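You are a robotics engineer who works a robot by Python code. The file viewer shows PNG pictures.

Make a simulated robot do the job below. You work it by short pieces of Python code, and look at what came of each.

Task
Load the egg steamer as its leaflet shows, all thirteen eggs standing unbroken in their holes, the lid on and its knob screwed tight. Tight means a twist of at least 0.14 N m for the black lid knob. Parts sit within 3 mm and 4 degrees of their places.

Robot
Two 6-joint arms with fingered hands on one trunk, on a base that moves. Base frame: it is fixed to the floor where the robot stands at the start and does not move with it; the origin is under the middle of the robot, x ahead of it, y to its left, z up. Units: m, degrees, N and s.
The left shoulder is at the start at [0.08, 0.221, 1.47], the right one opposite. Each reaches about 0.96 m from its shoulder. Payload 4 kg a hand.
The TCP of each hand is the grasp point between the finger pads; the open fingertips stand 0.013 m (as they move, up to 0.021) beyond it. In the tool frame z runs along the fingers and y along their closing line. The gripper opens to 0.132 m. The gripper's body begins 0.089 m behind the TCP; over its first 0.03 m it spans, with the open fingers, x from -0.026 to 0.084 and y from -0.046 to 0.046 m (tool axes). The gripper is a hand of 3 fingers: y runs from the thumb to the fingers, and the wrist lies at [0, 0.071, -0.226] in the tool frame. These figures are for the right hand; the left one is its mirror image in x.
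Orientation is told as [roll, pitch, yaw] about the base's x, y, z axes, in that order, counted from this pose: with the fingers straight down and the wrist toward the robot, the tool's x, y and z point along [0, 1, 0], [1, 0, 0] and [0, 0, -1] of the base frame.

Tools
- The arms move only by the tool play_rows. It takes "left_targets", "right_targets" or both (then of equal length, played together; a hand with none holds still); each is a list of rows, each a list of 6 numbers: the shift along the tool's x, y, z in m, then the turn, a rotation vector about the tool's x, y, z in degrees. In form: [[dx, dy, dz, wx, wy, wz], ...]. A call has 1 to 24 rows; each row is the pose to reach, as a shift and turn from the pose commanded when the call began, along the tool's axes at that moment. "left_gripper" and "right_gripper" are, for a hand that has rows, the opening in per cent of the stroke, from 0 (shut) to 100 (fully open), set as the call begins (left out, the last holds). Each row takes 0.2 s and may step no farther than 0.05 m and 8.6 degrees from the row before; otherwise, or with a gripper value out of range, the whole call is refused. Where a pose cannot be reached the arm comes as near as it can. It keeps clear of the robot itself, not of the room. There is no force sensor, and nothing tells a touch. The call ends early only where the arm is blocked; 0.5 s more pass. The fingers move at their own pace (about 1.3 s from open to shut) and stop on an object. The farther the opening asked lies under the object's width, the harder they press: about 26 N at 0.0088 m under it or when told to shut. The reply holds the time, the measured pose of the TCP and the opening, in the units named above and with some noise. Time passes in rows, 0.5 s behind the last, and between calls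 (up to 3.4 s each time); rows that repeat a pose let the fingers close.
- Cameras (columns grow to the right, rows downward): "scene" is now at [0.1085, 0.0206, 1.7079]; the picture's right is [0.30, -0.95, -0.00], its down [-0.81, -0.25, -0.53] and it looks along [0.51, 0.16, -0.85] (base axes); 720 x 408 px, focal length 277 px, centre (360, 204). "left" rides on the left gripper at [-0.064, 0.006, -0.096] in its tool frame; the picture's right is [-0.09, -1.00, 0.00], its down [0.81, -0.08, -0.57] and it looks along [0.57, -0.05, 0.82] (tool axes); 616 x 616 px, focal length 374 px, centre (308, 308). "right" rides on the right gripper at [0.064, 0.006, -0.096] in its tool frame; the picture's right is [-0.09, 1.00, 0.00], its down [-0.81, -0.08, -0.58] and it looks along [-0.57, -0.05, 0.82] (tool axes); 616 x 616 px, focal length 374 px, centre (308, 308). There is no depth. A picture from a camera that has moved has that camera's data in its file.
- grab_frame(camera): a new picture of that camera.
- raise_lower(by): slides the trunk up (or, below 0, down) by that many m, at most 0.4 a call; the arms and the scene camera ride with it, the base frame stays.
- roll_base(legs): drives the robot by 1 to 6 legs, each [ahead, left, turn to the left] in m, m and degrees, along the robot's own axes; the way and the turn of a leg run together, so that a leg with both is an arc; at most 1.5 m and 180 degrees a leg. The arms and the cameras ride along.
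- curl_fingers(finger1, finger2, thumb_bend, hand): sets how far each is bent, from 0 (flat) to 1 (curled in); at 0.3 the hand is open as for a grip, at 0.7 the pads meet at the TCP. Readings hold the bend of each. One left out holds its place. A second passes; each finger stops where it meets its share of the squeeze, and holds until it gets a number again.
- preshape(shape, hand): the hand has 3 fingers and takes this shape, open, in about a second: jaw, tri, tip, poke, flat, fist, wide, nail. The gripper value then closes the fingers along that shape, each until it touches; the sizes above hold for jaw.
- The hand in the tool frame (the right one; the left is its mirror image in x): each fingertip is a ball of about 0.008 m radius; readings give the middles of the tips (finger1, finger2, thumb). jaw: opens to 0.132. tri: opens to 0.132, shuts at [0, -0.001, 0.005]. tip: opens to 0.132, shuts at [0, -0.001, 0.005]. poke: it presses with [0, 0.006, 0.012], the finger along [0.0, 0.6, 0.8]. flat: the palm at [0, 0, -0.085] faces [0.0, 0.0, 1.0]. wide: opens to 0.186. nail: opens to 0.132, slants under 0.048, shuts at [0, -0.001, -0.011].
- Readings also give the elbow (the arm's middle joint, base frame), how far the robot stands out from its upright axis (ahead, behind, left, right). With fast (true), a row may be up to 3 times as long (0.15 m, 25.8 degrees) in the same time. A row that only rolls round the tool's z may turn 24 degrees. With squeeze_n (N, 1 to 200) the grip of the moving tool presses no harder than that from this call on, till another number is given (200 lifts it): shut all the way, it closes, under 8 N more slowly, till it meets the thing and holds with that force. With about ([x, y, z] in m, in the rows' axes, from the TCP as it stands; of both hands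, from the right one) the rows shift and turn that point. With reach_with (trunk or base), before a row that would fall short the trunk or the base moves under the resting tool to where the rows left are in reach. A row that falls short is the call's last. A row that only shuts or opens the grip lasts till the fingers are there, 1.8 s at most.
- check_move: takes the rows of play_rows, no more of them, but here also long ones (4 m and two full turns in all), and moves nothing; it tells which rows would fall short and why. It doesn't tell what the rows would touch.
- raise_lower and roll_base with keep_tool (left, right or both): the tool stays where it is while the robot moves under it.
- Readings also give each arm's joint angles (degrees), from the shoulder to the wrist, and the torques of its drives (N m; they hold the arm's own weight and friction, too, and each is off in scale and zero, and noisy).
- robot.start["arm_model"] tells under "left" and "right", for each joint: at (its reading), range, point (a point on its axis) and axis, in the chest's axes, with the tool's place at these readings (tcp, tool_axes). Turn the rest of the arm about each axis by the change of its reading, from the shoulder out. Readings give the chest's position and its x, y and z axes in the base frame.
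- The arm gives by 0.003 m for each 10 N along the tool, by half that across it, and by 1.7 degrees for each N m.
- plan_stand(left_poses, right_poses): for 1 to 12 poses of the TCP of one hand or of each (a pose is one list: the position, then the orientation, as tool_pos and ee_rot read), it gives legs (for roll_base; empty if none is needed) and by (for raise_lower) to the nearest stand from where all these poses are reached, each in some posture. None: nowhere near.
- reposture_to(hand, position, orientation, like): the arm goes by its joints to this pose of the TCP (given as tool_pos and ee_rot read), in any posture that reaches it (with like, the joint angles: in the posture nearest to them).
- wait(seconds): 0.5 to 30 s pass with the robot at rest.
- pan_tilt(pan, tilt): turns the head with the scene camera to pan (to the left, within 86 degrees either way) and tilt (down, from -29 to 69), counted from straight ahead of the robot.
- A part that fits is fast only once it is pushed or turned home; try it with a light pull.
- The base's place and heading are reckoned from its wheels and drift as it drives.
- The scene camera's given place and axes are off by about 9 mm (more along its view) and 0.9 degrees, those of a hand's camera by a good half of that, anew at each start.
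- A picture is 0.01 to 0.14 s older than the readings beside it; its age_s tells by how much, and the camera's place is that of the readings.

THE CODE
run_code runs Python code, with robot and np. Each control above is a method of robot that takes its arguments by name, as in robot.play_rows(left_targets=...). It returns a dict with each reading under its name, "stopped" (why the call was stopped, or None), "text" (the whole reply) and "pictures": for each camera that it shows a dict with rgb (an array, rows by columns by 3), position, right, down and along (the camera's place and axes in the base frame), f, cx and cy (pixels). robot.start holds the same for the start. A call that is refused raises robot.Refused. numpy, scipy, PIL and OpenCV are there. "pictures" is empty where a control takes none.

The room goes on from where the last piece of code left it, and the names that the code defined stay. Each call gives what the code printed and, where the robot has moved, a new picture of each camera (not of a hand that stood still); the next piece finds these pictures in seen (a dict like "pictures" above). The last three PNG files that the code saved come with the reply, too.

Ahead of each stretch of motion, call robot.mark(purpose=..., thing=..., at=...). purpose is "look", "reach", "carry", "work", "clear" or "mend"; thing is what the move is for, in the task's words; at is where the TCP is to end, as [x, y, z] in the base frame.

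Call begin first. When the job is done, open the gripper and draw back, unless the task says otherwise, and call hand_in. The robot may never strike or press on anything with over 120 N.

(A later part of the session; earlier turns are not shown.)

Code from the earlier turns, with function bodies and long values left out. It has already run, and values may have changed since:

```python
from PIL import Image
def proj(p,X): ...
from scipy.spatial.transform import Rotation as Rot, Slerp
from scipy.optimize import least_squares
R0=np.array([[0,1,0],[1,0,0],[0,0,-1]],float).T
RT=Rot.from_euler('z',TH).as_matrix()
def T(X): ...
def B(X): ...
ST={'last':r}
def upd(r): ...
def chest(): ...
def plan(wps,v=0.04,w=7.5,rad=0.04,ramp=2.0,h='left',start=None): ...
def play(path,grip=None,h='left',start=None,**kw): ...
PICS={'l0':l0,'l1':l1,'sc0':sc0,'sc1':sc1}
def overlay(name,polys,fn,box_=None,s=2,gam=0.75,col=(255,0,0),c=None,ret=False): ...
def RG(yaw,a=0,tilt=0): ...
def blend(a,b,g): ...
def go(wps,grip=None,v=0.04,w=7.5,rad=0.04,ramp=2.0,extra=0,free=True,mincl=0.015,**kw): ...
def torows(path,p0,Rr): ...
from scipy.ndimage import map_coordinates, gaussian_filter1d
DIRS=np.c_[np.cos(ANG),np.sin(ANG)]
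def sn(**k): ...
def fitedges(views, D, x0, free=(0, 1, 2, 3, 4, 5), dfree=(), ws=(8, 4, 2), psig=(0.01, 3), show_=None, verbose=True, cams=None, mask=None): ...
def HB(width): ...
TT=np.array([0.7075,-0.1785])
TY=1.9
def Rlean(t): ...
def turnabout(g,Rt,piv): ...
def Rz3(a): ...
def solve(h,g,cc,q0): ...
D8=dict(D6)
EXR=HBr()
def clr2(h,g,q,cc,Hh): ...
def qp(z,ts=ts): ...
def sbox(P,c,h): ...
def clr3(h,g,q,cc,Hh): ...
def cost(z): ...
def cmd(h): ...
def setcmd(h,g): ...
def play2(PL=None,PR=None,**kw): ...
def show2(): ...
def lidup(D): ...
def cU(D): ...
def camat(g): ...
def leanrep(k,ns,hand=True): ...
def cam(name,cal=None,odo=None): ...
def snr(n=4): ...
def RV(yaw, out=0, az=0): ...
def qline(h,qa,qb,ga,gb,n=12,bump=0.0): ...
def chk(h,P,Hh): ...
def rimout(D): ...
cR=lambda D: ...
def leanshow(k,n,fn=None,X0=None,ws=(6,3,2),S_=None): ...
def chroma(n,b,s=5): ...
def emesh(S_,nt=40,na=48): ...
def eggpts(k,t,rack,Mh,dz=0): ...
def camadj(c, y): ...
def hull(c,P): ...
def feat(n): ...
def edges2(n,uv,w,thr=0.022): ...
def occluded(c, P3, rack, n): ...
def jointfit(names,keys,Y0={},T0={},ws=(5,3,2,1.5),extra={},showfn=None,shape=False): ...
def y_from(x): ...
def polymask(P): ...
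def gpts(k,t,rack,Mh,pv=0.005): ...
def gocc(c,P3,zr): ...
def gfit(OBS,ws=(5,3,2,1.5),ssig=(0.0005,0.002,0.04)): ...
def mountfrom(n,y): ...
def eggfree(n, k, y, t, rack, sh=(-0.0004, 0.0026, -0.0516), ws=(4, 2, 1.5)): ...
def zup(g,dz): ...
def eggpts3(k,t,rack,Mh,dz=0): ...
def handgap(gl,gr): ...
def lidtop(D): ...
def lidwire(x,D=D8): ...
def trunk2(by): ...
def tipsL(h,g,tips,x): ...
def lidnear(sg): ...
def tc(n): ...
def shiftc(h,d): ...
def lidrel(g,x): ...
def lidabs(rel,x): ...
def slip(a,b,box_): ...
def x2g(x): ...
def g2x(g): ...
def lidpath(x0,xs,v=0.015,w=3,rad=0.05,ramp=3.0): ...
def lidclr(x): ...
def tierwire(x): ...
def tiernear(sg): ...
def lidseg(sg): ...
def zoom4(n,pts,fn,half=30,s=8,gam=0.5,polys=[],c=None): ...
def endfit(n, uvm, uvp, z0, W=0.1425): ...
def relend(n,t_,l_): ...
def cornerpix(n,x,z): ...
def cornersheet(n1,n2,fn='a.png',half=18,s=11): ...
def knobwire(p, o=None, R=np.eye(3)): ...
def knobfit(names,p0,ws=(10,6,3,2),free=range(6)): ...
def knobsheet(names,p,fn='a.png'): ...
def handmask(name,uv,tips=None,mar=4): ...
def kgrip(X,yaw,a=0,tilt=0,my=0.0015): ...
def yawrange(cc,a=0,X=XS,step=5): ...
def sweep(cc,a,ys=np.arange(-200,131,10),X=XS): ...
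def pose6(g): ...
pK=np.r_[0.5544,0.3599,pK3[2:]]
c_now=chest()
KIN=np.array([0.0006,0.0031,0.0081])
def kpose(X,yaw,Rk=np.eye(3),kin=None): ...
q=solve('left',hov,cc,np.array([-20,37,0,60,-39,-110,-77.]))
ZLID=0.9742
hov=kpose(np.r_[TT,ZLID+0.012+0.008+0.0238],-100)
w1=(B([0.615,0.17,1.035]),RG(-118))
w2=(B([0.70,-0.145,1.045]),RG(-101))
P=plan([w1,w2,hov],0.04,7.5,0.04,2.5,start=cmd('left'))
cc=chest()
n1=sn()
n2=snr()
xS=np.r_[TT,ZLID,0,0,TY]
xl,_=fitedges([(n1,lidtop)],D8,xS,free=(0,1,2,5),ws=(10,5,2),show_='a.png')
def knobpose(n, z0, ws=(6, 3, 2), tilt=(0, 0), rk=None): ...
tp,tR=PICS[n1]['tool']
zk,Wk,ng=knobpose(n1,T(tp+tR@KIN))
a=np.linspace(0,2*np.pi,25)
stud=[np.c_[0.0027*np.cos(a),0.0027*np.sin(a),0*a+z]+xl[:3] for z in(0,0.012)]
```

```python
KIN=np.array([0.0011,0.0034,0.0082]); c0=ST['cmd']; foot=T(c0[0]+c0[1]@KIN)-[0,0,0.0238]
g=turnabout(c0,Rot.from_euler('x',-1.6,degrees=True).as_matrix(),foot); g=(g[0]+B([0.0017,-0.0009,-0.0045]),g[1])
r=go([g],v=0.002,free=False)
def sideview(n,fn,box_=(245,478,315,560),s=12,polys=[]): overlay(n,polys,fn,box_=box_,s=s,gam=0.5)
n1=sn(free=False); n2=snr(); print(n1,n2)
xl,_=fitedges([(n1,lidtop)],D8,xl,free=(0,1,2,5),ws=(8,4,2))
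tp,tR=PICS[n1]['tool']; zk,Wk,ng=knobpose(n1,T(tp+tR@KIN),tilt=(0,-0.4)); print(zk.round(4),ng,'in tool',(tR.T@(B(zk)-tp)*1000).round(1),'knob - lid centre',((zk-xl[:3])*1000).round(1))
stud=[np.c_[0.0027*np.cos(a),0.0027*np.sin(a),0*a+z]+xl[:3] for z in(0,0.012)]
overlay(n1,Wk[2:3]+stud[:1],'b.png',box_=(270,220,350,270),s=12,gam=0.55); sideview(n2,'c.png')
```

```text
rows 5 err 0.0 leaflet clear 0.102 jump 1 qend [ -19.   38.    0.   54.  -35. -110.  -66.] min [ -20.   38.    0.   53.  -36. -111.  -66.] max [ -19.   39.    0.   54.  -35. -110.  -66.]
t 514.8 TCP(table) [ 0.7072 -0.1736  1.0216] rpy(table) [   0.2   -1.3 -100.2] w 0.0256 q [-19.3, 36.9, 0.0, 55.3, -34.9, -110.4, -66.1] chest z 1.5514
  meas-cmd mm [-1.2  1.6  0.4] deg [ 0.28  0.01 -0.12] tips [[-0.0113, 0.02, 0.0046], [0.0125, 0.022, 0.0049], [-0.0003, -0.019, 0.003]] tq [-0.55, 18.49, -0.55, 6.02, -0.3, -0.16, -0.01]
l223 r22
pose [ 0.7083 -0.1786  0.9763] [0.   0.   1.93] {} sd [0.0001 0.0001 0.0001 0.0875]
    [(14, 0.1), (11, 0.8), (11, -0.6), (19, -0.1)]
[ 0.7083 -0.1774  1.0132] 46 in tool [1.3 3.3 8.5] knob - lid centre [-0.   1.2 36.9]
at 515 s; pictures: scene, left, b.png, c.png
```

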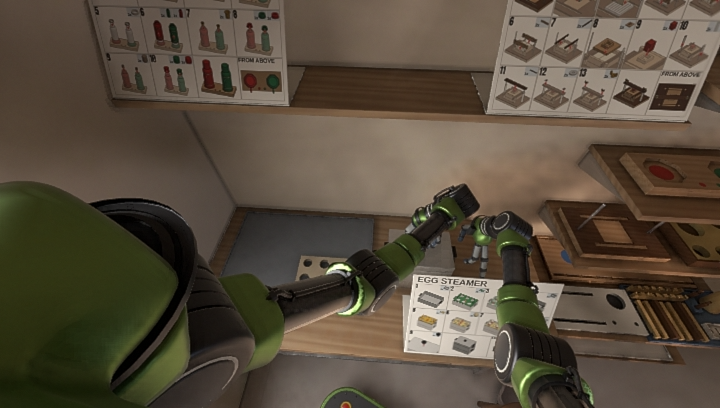

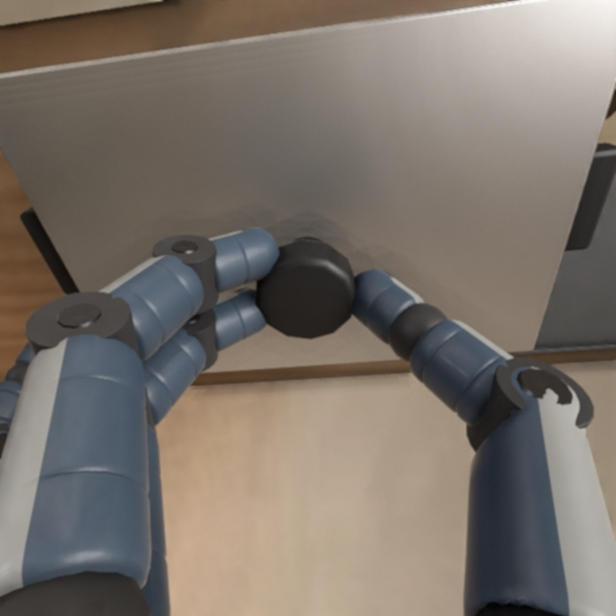

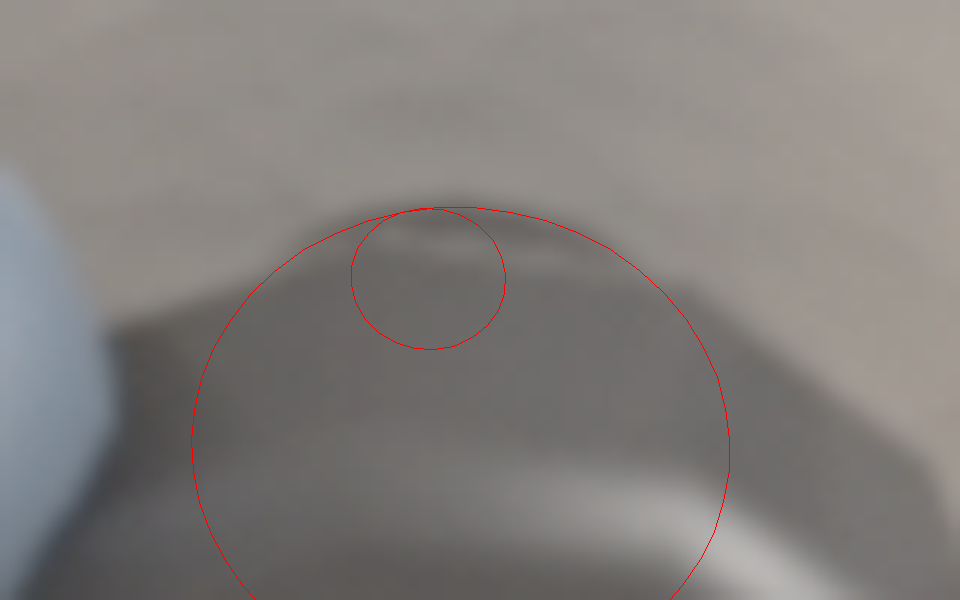

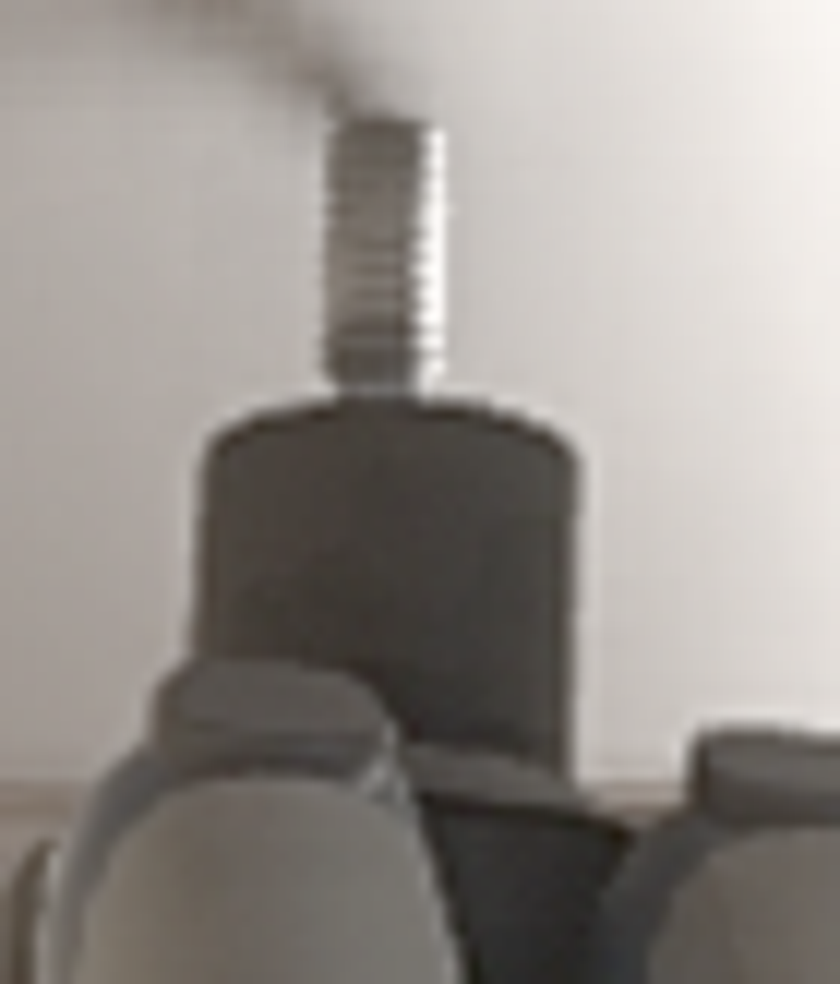

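```python
c0=ST['cmd']
P=[(c0[0]+B(d),c0[1]) for d in([0.0002,-0.0008,-0.0002],[0.0003,-0.0014,-0.0008],[0.0003,-0.0014,-0.002],[0.0003,-0.0014,-0.0035],[0.0003,-0.0014,-0.0048],[0.0003,-0.0014,-0.0055])]
r=play(P,start=c0); show2()
def kcheck(tilt=(0,0)):
    global xl,n1,n2
    n1=sn(free=False); n2=snr()
    xl,_=fitedges([(n1,lidtop)],D8,xl,free=(0,1,2,5),ws=(8,4,2))
    tp,tR=PICS[n1]['tool']; zk,Wk,ng=knobpose(n1,T(tp+tR@KIN),tilt=tilt); print(n1,n2,zk.round(4),ng,'in tool',(tR.T@(B(zk)-tp)*1000).round(1),'knob - lid centre',((zk-xl[:3])*1000).round(1))
    W_=Image.new('RGB',(1600,820)); W_.paste(overlay(n1,[],None,box_=(230,210,390,374),s=5,gam=0.55,ret=True),(0,0)); W_.paste(overlay(n2,[],None,box_=(238,478,318,560),s=10,gam=0.5,ret=True),(800,0)); W_.save('a.png')
kcheck()
```

```text
t 516.4 TCP(table) [ 0.7073 -0.1745  1.0163] rpy(table) [   0.2   -1.3 -100.2] w 0.0259 q [-19.4, 37.3, 0.0, 53.7, -34.7, -109.4, -65.4] chest z 1.5514
l [ 0.7073 -0.1745  1.0163] m-c [-1.5  2.   0.6] [ 0.3  0.  -0.1] q [ -19   37    0   54  -35 -109  -65] tq [-0.41, 19.54, -0.55, 5.87, -0.33, -0.13, 0.03] w 0.0259 [0.63, 0.62, 0.63] [[-0.0113, 0.02, 0.0046], [0.0125, 0.022, 0.0049], [0.0, -0.0208, 0.0037]]
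r [ 0.7131 -0.3325  0.9769] m-c [-0.1 -1.1 -1.1] [ 0.   0.  -0.2] q [-10  36   0  49  27 -54 148] tq [-1.36, 28.24, 0.66, 7.21, 0.1, 0.35, 0.09] w 0.1349 [0.04, 0.53, 0.46] [[0.0118, 0.0998, -0.0102], [-0.0116, 0.0361, 0.0069], [0.0, -0.0491, 0.0037]]
t 516.4 chest [0.0911, -0.0077, 1.5514]
pose [ 0.7081 -0.1783  0.976 ] [0.   0.   1.93] {} sd [0.0001 0.0001 0.0002 0.0758]
    [(14, 0.0), (11, 0.9), (9, -0.4), (17, -0.0)]
l224 r23 [ 0.709  -0.178   1.0077] 48 in tool [1.4 3.1 8.2] knob - lid centre [ 0.9  0.4 31.7]
at 516 s; pictures: scene, left, a.png
```

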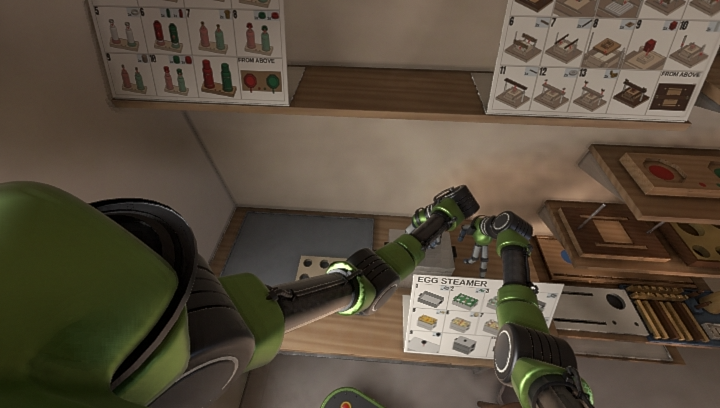

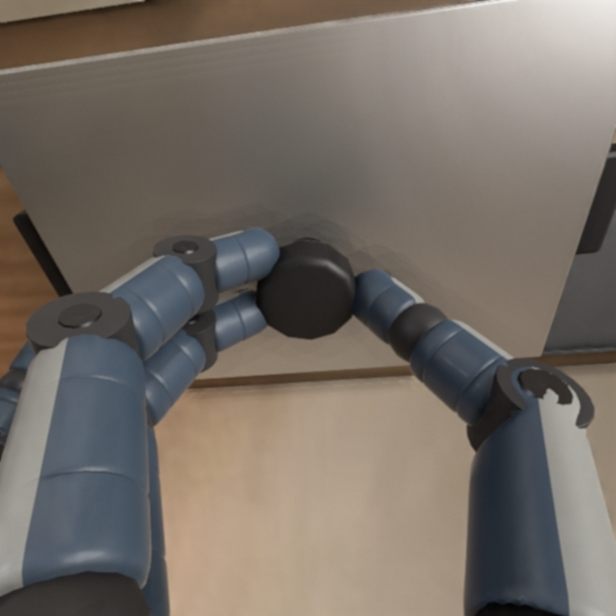

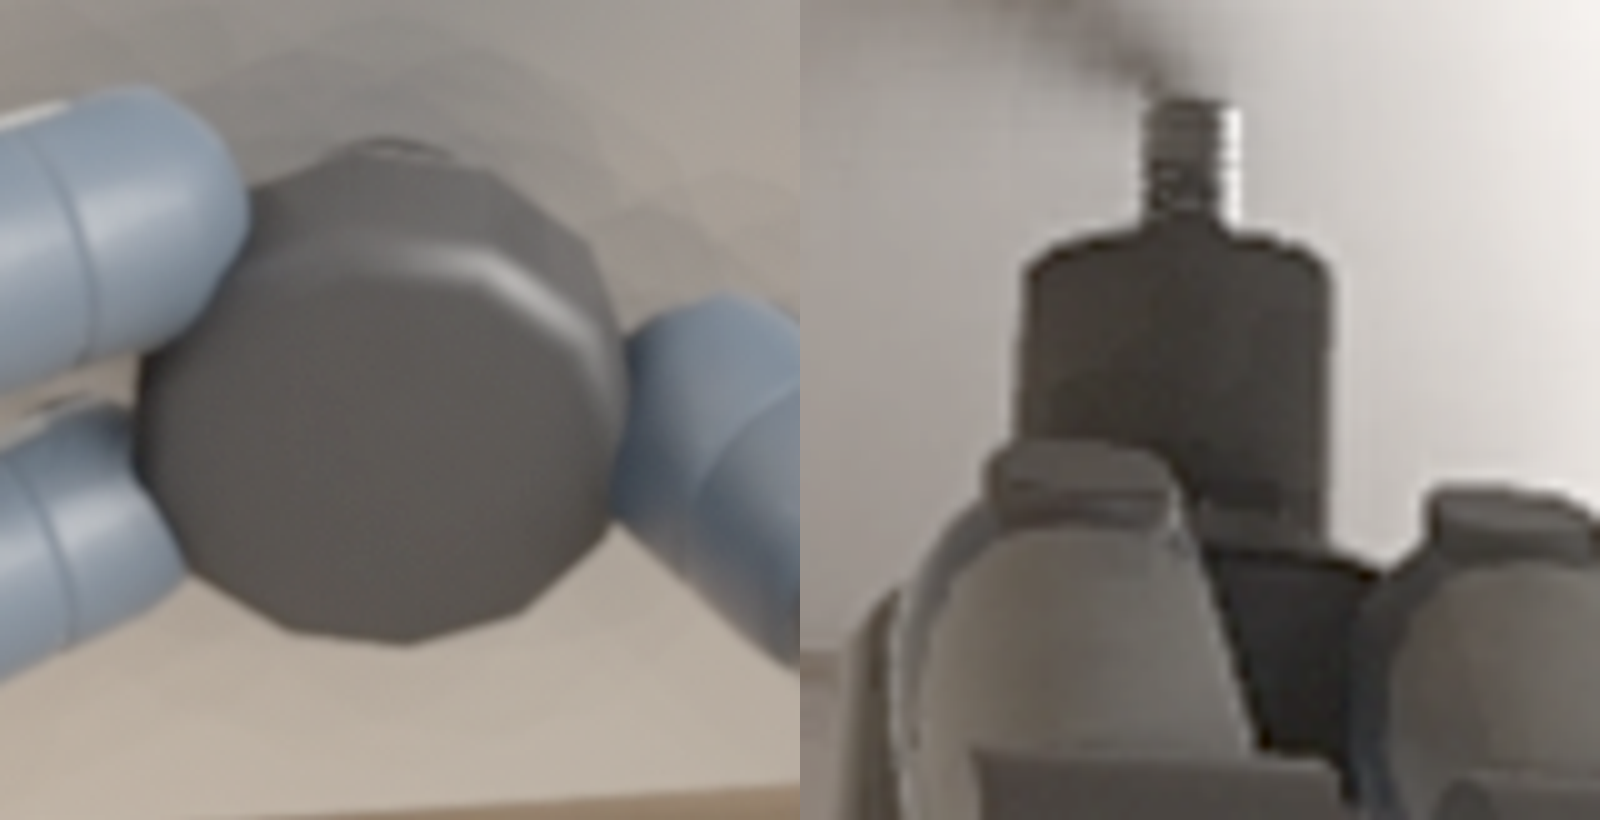

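```python
c0=ST['cmd']
P=[(c0[0]+B(np.array([-0.0007,-0.0003,0])*min(1,2*f)+[0,0,-0.005*f]),c0[1]) for f in(0.15,0.4,0.65,0.87,1)]
r=play(P,start=c0); show2(); kcheck()
```

```text
t 517.7 TCP(table) [ 0.7081 -0.1759  1.0104] rpy(table) [   0.1   -1.3 -100.2] w 0.026 q [-19.4, 37.4, 0.0, 52.8, -34.5, -108.8, -64.8] chest z 1.5514
l [ 0.7081 -0.1759  1.0104] m-c [ 0.1  0.9 -0.3] [ 0.3  0.1 -0.1] q [ -19   37    0   53  -34 -109  -65] tq [-0.4, 19.44, -0.52, 5.99, -0.51, 0.0, 0.13] w 0.026 [0.63, 0.62, 0.63] [[-0.0113, 0.02, 0.0046], [0.0125, 0.022, 0.0049], [0.0, -0.0208, 0.0037]]
r [ 0.7131 -0.3326  0.977 ] m-c [-0.1 -1.2 -1. ] [ 0.   0.  -0.2] q [-10  36   0  49  27 -54 148] tq [-1.32, 27.89, 0.56, 7.44, 0.11, 0.4, 0.09] w 0.1349 [0.04, 0.53, 0.46] [[0.0118, 0.0998, -0.0102], [-0.0116, 0.0361, 0.0069], [0.0, -0.0491, 0.0037]]
t 517.7 chest [0.091, -0.0078, 1.5514]
pose [ 0.7077 -0.1788  0.9758] [0.   0.   1.66] {} sd [0.0001 0.0001 0.0001 0.0816]
    [(14, 0.0), (11, 1.0), (8, -0.2), (15, -0.1)]
l225 r24 [ 0.708  -0.1789  1.0026] 48 in tool [1.4 3.1 8.2] knob - lid centre [ 0.3 -0.  26.8]
at 518 s; pictures: scene, left, a.png
```

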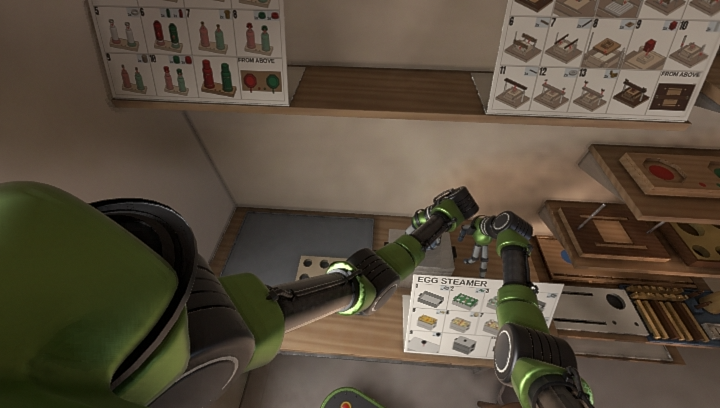

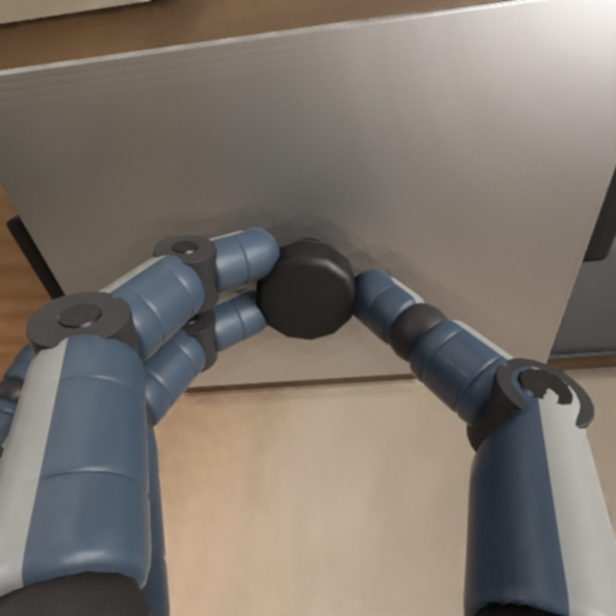

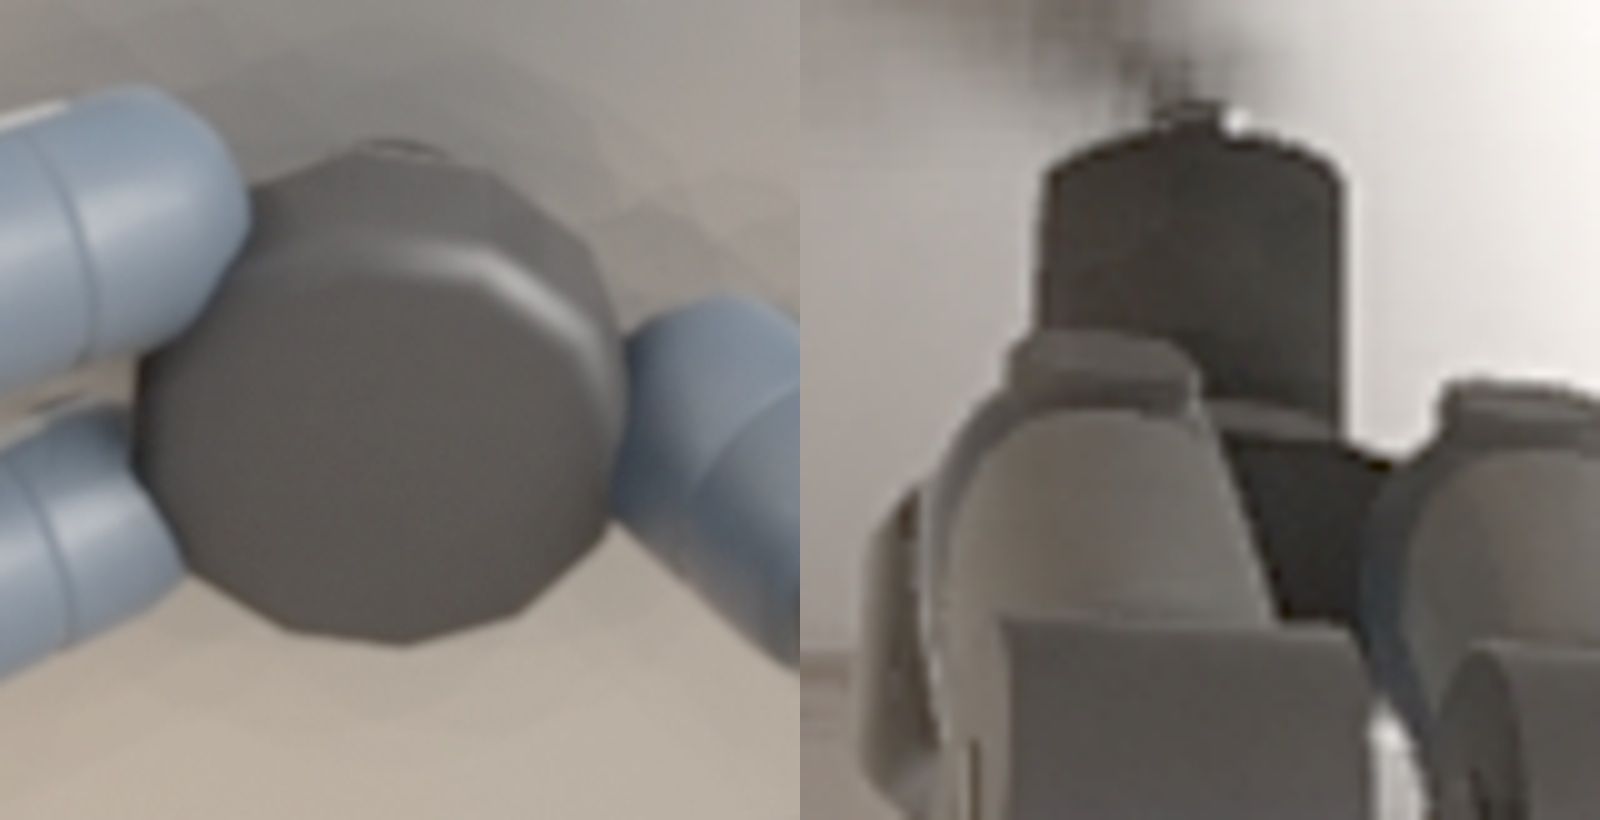

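```python
c0=ST['cmd']
P=[zup(c0,-0.0032*f) for f in(0.25,0.6,0.87,1)]
r=play(P,start=c0); show2(); kcheck()
```

```text
t 518.5 TCP(table) [ 0.7081 -0.1759  1.0099] rpy(table) [   0.2   -1.3 -100.2] w 0.0263 q [-19.4, 37.5, 0.0, 52.4, -34.5, -108.5, -64.6] chest z 1.5514
l [ 0.7081 -0.1759  1.0099] m-c [0.1 0.9 2.4] [ 0.3  0.  -0.1] q [ -19   38    0   52  -34 -108  -65] tq [-0.48, 17.19, -0.46, 4.29, -0.11, 0.27, 0.16] w 0.0263 [0.63, 0.62, 0.63] [[-0.012, 0.0202, 0.0034], [0.0116, 0.0219, 0.0041], [0.0, -0.0208, 0.0037]]
r [ 0.712  -0.3314  0.9774] m-c [-1.1 -0.  -0.6] [ 0.   0.  -0.2] q [-10  36   0  49  27 -54 148] tq [-1.4, 28.64, 0.68, 6.88, 0.17, 0.52, 0.05] w 0.1349 [0.04, 0.53, 0.46] [[0.0118, 0.0998, -0.0102], [-0.0116, 0.0361, 0.0069], [0.0, -0.0491, 0.0037]]
t 518.5 chest [0.091, -0.0085, 1.5514]
pose [ 0.7077 -0.1787  0.9756] [0.   0.   1.62] {} sd [0.0001 0.0001 0.0001 0.0822]
    [(14, 0.0), (11, 1.1), (8, -0.2), (15, -0.1)]
l226 r25 [ 0.7083 -0.1788  1.0021] 47 in tool [1.6 3.1 8.1] knob - lid centre [ 0.6 -0.  26.5]
at 519 s; pictures: scene, a.png
```

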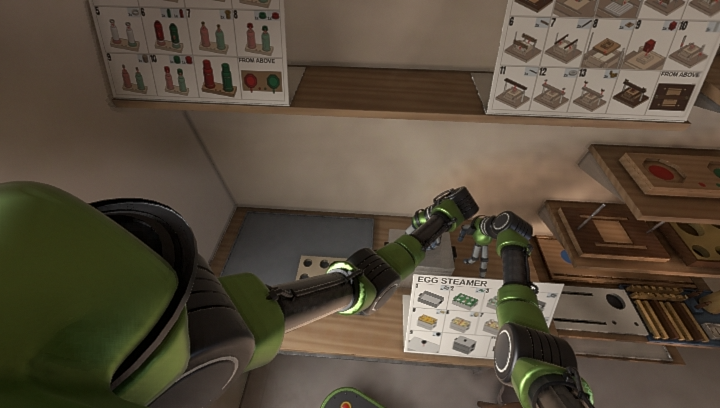

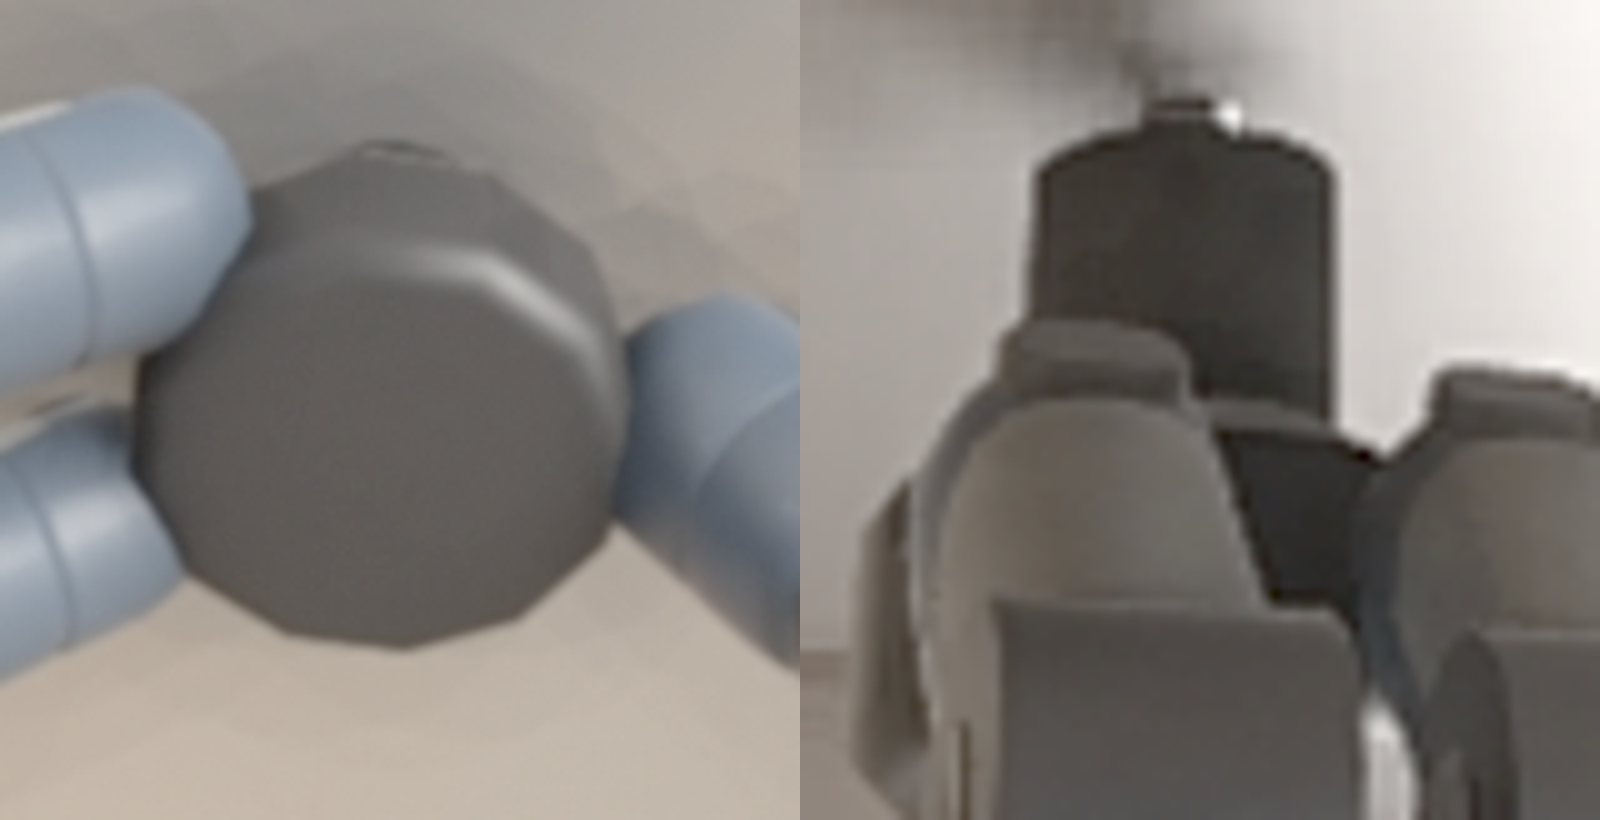

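```python
KIN=np.array([0.0014,0.0031,0.0082])
def stroke(c0,deg,dz=0,piv=None,w=8.3,ramp=2.0):
    piv=T(c0[0]+c0[1]@KIN) if piv is None else piv
    N=int(np.ceil(abs(deg)/w+ramp)); tt=np.linspace(0,N,N*20+1); vel=np.minimum(1,np.minimum(tt,N-tt)/min(ramp,N/2)); s=np.r_[0,np.cumsum((vel[1:]+vel[:-1])/2)]; s=(s/s[-1])[20::20]
    return [zup(turnabout(c0,Rz3(deg*f),piv),dz*f) for f in s]
c0=ST['cmd']; PIVK=T(c0[0]+c0[1]@KIN); P=stroke(c0,-104,-0.0003)
cc=chest(); chk('left',P,HB(0.027)); print(min(handgap(g,cmd('right')) for g in P),PIVK)
robot.mark(purpose='work',thing='black lid knob',at=P[-1][0].tolist())
r=play(P,start=c0); show2()
def kcheck2(fit=True):
    global xl,n1,n2
    n1=sn(free=False); n2=snr()
    if fit: xl,_=fitedges([(n1,lidtop)],D8,xl,free=(0,1,2,5),ws=(8,4,2))
    tp,tR=PICS[n1]['tool']; zk,Wk,ng=knobpose(n1,T(tp+tR@KIN)); print(n1,n2,zk.round(4),ng,'in tool',(tR.T@(B(zk)-tp)*1000).round(1),'knob - lid centre',((zk-xl[:3])*1000).round(1))
    W_=Image.new('RGB',(1600,820)); W_.paste(overlay(n1,[],None,box_=(230,210,390,374),s=5,gam=0.55,ret=True),(0,0)); W_.paste(overlay(n2,[],None,box_=(238,474,318,556),s=10,gam=0.5,ret=True),(800,0)); W_.save('a.png')
kcheck2()
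```

```text
left rows 15 err 0.0 clear (leaflet, steamer, top shelf, side shelves) [0.069 0.035 0.133 0.368] at [ 0 14  0  0] qmin [ -20.   22.    0.   52.  -39. -107. -165.] qmax [-15.  38.   0.  78.  -9. -63. -66.]
0.04343364896297438 [ 0.7089 -0.1804  0.9994]
t 522.0 TCP(table) [ 0.7118 -0.1786  1.0101] rpy(table) [  0.2  -1.3 156.2] w 0.0263 q [-15.2, 20.8, 0.0, 79.5, -9.2, -62.6, -165.2] chest z 1.5513
l [ 0.7118 -0.1786  1.0101] m-c [-0.7  1.8  2.9] [-0.1 -0.3  0.3] q [ -15   21    0   80   -9  -63 -165] tq [-0.85, 11.56, -0.46, 4.74, 0.31, 0.0, -0.05] w 0.0263 [0.63, 0.62, 0.63] [[-0.012, 0.0202, 0.0034], [0.012, 0.0223, 0.0046], [0.0, -0.0208, 0.0037]]
r [ 0.7125 -0.3313  0.9774] m-c [-0.6  0.1 -0.6] [ 0.   0.  -0.2] q [-10  36   0  49  27 -54 148] tq [-1.6, 27.54, 0.71, 7.59, 0.07, 0.31, 0.13] w 0.1349 [0.04, 0.53, 0.46] [[0.0118, 0.0998, -0.0102], [-0.0116, 0.0361, 0.0069], [0.0, -0.0491, 0.0037]]
t 522.0 chest [0.0912, -0.008, 1.5513]
pose [ 0.7083 -0.1793  0.9755] [0.  0.  1.5] {} sd [0.0001 0.0003 0.0002 0.1005]
    [(14, -0.1), (16, -0.0), (17, -0.1), 0]
l227 r26 [ 0.708  -0.1787  1.0027] 46 in tool [1.9 3.3 8.2] knob - lid centre [-0.3  0.6 27.2]
at 522 s; pictures: scene, left, a.png
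```

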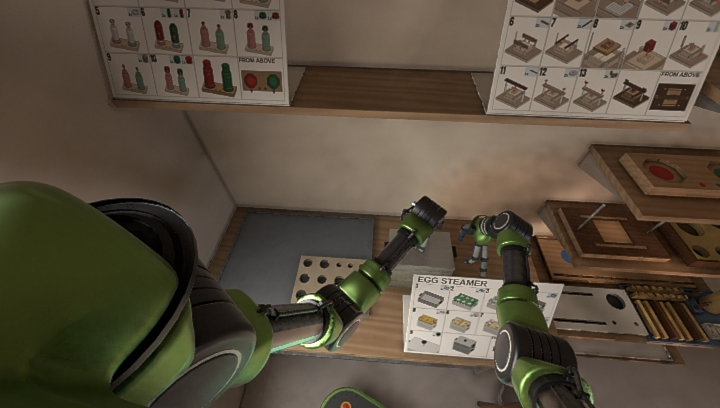

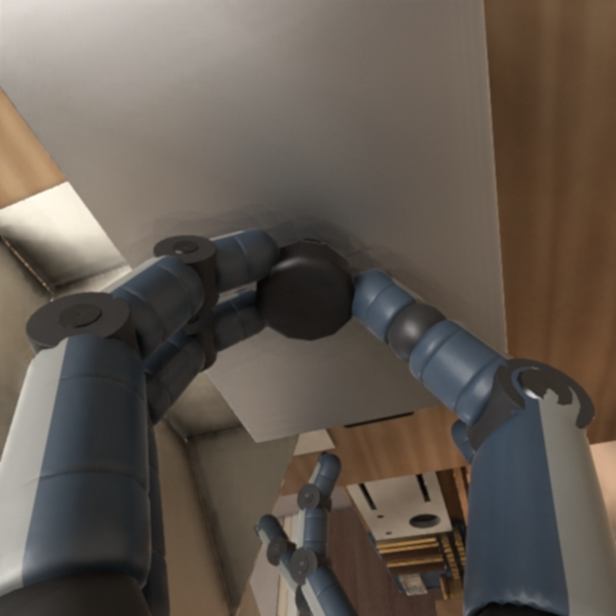

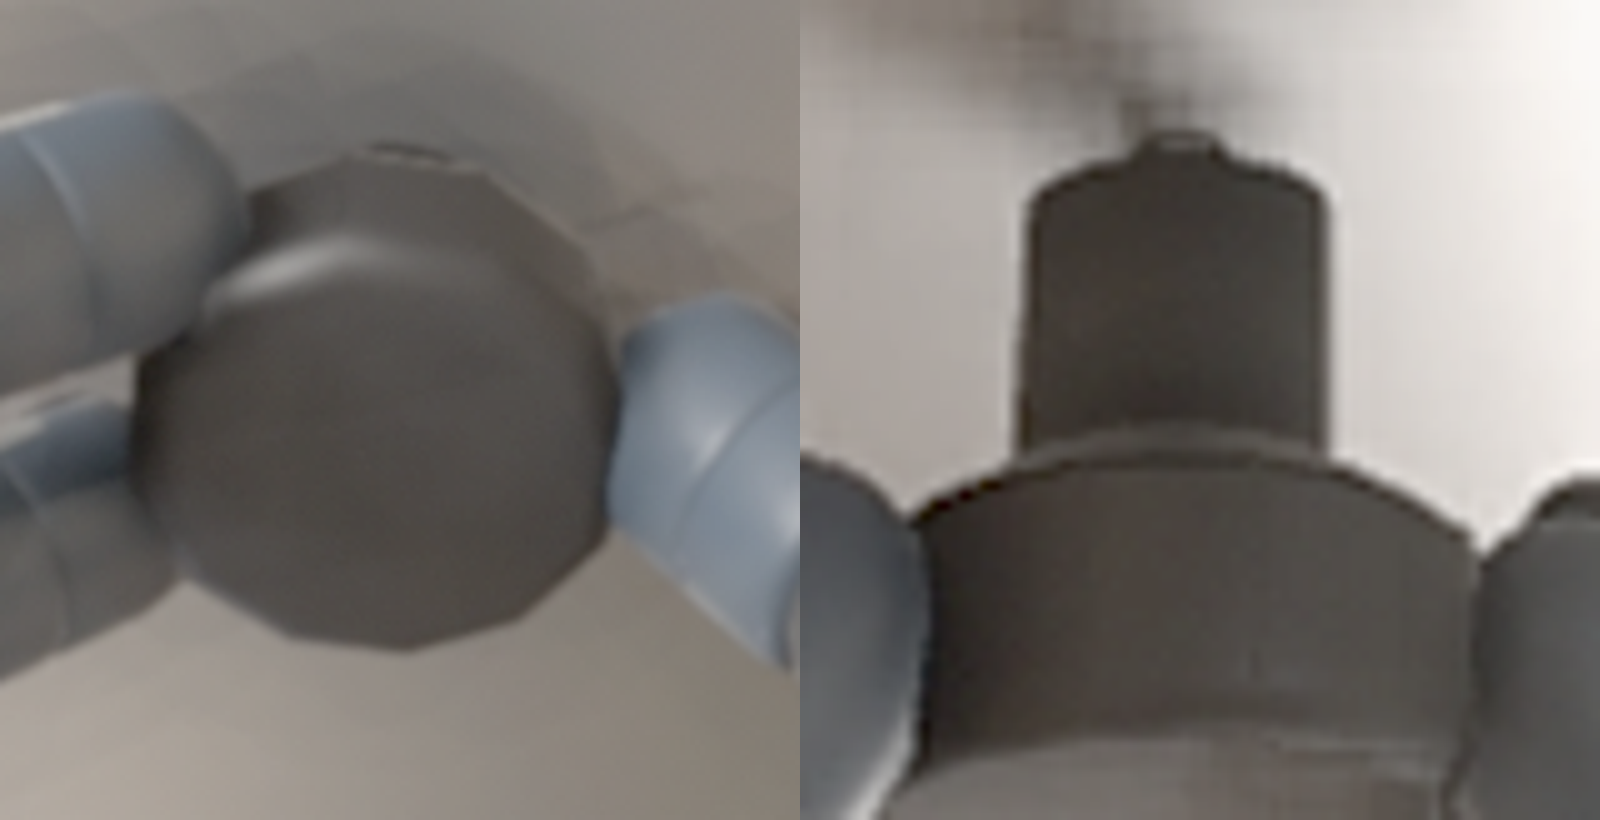

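```python
def footgap(n,fn=None):
    F=PICS[n]['f32'].mean(2)
    def edge(prof,x0,lo,hi,sign):
        g=np.gradient(gaussian_filter1d(prof,0.7))*sign; i=lo+np.argmax(g[lo:hi]); a,b,c=g[i-1:i+2]; return x0+i+0.5+0.5*(a-c)/(a-2*b+c)
    rowp=F[497:502].mean(0); xa=edge(rowp,0,255,270,-1); xb=edge(rowp,0,285,300,1); xc=(xa+xb)/2
    ys=[]
    for dx in(-11,-9,9,11):
        col=map_coordinates(F,[np.arange(616),np.full(616,xc+dx-0.5)],order=1); ys.append(edge(col,0,478,498,-1))
    # references: the lid's far edge left and right of the hand, and its near top edge
    far=[edge(F[:,x-3:x+4].mean(1),0,535,548,-1) for x in(190,345)]; near=edge(F[:,330:400].mean(1),0,372,392,1)
    return np.round([xc,xb-xa,np.mean(ys),far[0],far[1],near],2)
for n in('r24','r25','r26'): print(n,footgap(n))
W_=Image.new('RGB',(1500,500))
for i,n in enumerate(('r24','r25','r26')): W_.paste(overlay(n,[],None,box_=(257,472,297,512),s=12.5,gam=0.5,ret=True),(500*i,0))
W_.save('a.png'); overlay('r26',[],'b.png',box_=(100,340,480,616),s=4,gam=0.5)
```

```text
r24 [277.18  30.9  492.41 543.56 543.48 384.48]
r25 [276.46  30.52 491.9  543.2  542.73 383.76]
r26 [275.77  30.85 490.74 542.89 542.42 382.73]
at 522 s; pictures: a.png, b.png
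```

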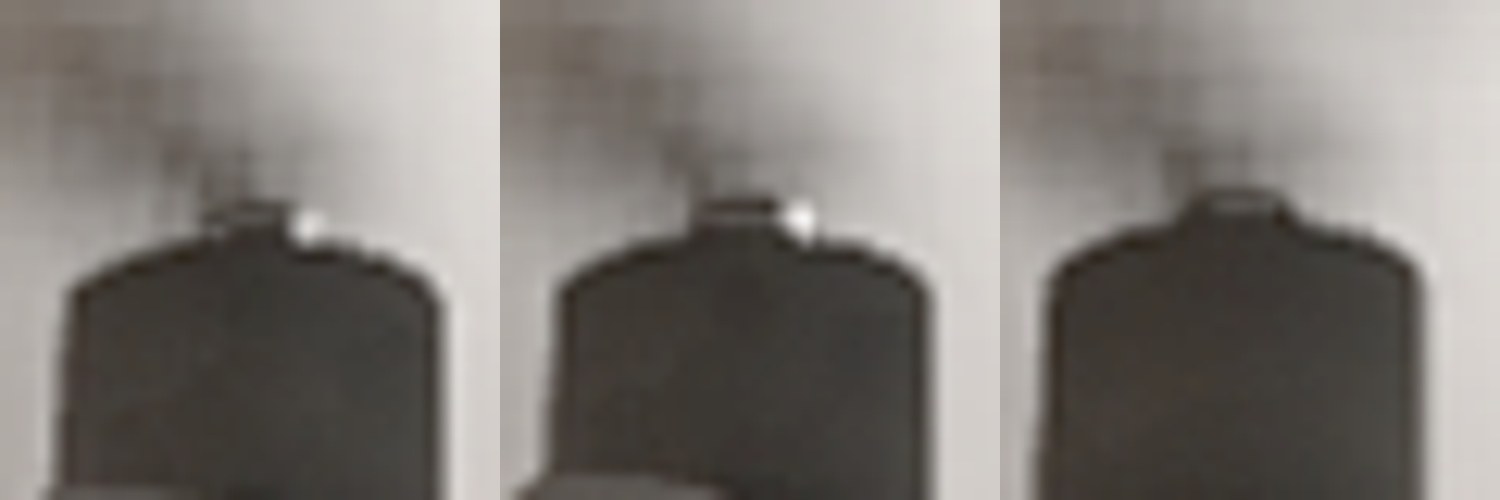

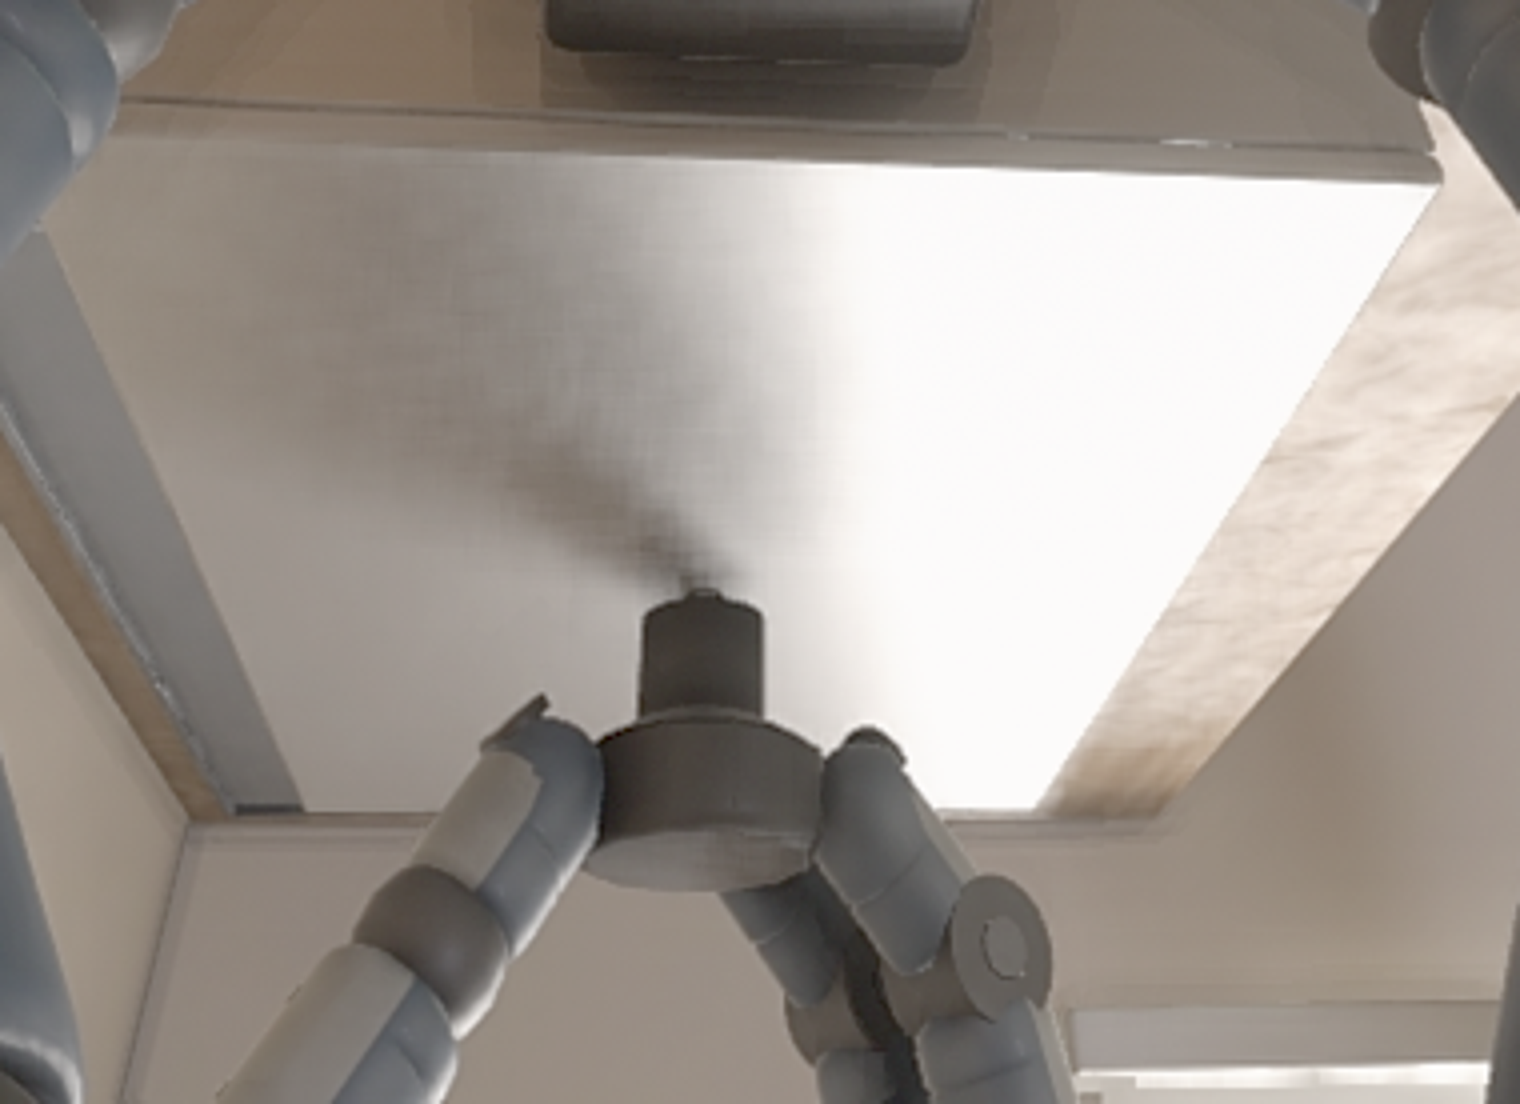

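```python
c=cam('r26'); o=np.array([0.7078,-0.1788,0.9752]); d=o-c['position']; d[2]=0; d/=np.linalg.norm(d)
yb=proj(c,o-d*0.0027).ravel()[1]; print('stud base near edge',yb,[(g_,round(proj(c,o-d*0.0086+[0,0,g_/1000]).ravel()[1]-yb,2)) for g_ in(0,1,2,3,4)],c['position'])
XS=np.array([0.708,-0.179,1.002]); c_now=chest(); qL0=np.array(ST['last']['left_joint angles'],float)
def sweep2(cc,a,tilt=0,ys=np.arange(-204,137,5)):
    q=qL0.copy(); Q=[];E=0;C=[]
    for y in ys:
        g=kgrip(XS,y,a,tilt,my=0.003); q,e,cl=solve('left',g,cc,q); Q.append(q); E=max(E,e)
    Q=np.array(Q); return 'err %.1f q4 %.0f q6 %.0f dq4 %.1f q7max %.0f'%(E,Q[:,3].min(),Q[:,5].min(),abs(np.diff(Q[:,3])).max(),Q[:,6].max())
for z in(1.551,1.565,1.575,1.585):
    cc=(np.r_[c_now[0][:2],z],c_now[1]); print(z,[sweep2(cc,a) for a in(0,-3,-5,-7)])
cc=c_now; print(ST['last']['trunk travel left (down, up)'])
```

```text
stud base near edge 485.5944408819507 [(0, np.float64(-4.2)), (1, np.float64(-2.4)), (2, np.float64(-0.58)), (3, np.float64(1.25)), (4, np.float64(3.09))] [ 0.7235 -0.4048  1.0632]
1.551 ['err 1.7 q4 19 q6 -115 dq4 5.0 q7max 170', 'err 3.5 q4 22 q6 -115 dq4 5.0 q7max 170', 'err 4.8 q4 24 q6 -115 dq4 5.1 q7max 171', 'err 6.1 q4 27 q6 -115 dq4 5.1 q7max 171']
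1.565 ['err 0.0 q4 17 q6 -114 dq4 2.6 q7max 170', 'err 1.5 q4 27 q6 -115 dq4 3.5 q7max 170', 'err 2.8 q4 30 q6 -115 dq4 3.5 q7max 170', 'err 3.9 q4 33 q6 -115 dq4 3.1 q7max 171']
1.575 ['err 25.0 q4 2 q6 -110 dq4 6.2 q7max 164', 'err 0.0 q4 30 q6 -115 dq4 1.9 q7max 170', 'err 1.1 q4 33 q6 -115 dq4 2.2 q7max 170', 'err 1.9 q4 37 q6 -115 dq4 2.1 q7max 170']
1.585 ['err 24.0 q4 2 q6 -107 dq4 9.7 q7max 164', 'err 0.0 q4 24 q6 -111 dq4 2.1 q7max 170', 'err 0.0 q4 33 q6 -114 dq4 1.6 q7max 170', 'err 0.0 q4 39 q6 -115 dq4 1.3 q7max 170']
[-0.804, 0.036]
at 522 s; pictures: none, as the robot has not moved
```

```python
KIN=np.array([0.0008,0.0025,0.0082]); KZ=1.0021; KXY=np.array([0.7085,-0.1799])
def swingback(yaw1,a=0,w=16,grip=42,ramp=2.0,hold=2):
    c0=ST['cmd']; y0=Rot.from_matrix(RT.T@c0[1]@R0.T).as_euler('ZYX',degrees=True)[0]; y0=y0-360 if y0>yaw1 else y0
    def gp(y): R=RG(y,a,0); return B(np.r_[KXY,KZ])-R@KIN,R
    deg=yaw1-y0; N=int(np.ceil(deg/w+ramp)); tt=np.linspace(0,N,N*20+1); vel=np.minimum(1,np.minimum(tt,N-tt)/ramp); s=np.r_[0,np.cumsum((vel[1:]+vel[:-1])/2)]; s=(s/s[-1])[20::20]
    g0=gp(y0); return [blend(c0,g0,(i+1)/hold) for i in range(hold)]+[gp(y0+deg*f) for f in s]
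P=swingback(-95); cc=chest(); chk('left',P,HB(0.055)); print(len(P),min(handgap(g,cmd('right')) for g in P))
print(robot.check_move(left_targets=torows(P,*cmd('left')))['text'][:80])
robot.mark(purpose='work',thing='black lid knob',at=P[-1][0].tolist())
r=play(P,42,start=ST['cmd'],fast=True); show2(); kcheck2(); print(footgap(n2))
```

```text
left rows 11 err 0.0 clear (leaflet, steamer, top shelf, side shelves) [0.07  0.037 0.132 0.36 ] at [10  0 10 10] qmin [ -21.   21.    0.   47.  -40. -111. -165.] qmax [-15.  41.   0.  80.  -9. -62. -59.]
11 0.03758175041637465
every row is in reach
left fingertips at the last pose, as now bent (base frame)
t 524.8 TCP(table) [ 0.7078 -0.1761  1.0095] rpy(table) [  0.3   0.1 -94.8] w 0.0564 q [-19.6, 39.7, 0.0, 48.4, -33.7, -110.7, -59.0] chest z 1.5519
l [ 0.7078 -0.1761  1.0095] m-c [-0.1  1.3 -0.8] [ 0.1 -0.3  0.2] q [ -20   40    0   48  -34 -111  -59] tq [-0.29, 20.14, -0.39, 5.66, -0.24, -0.38, 0.01] w 0.0564 [0.53, 0.53, 0.53] [[-0.012, 0.0356, 0.0051], [0.012, 0.036, 0.0049], [-0.0008, -0.0368, 0.0046]]
r [ 0.7125 -0.3315  0.9773] m-c [-0.7 -0.1 -0.7] [ 0.   0.  -0.2] q [-10  36   0  49  27 -54 148] tq [-1.3, 28.28, 0.72, 7.11, 0.14, 0.44, 0.09] w 0.1349 [0.04, 0.53, 0.46] [[0.0118, 0.0998, -0.0102], [-0.0116, 0.0361, 0.0069], [0.0, -0.0491, 0.0037]]
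t 524.8 chest [0.0909, -0.0075, 1.5519]
pose [ 0.7082 -0.1793  0.9751] [0.   0.   1.63] {} sd [0.0001 0.0001 0.0001 0.0523]
    [(16, 0.1), (16, 0.8), (7, -0.3), (13, -0.2)]
l228 r27 [ 0.7086 -0.1794  1.0019] 85 in tool [1.3 3.1 7.5] knob - lid centre [ 0.4 -0.1 26.7]
[274.16  34.07 491.36 543.11 542.52 383.27]
at 525 s; pictures: scene, left, a.png
```

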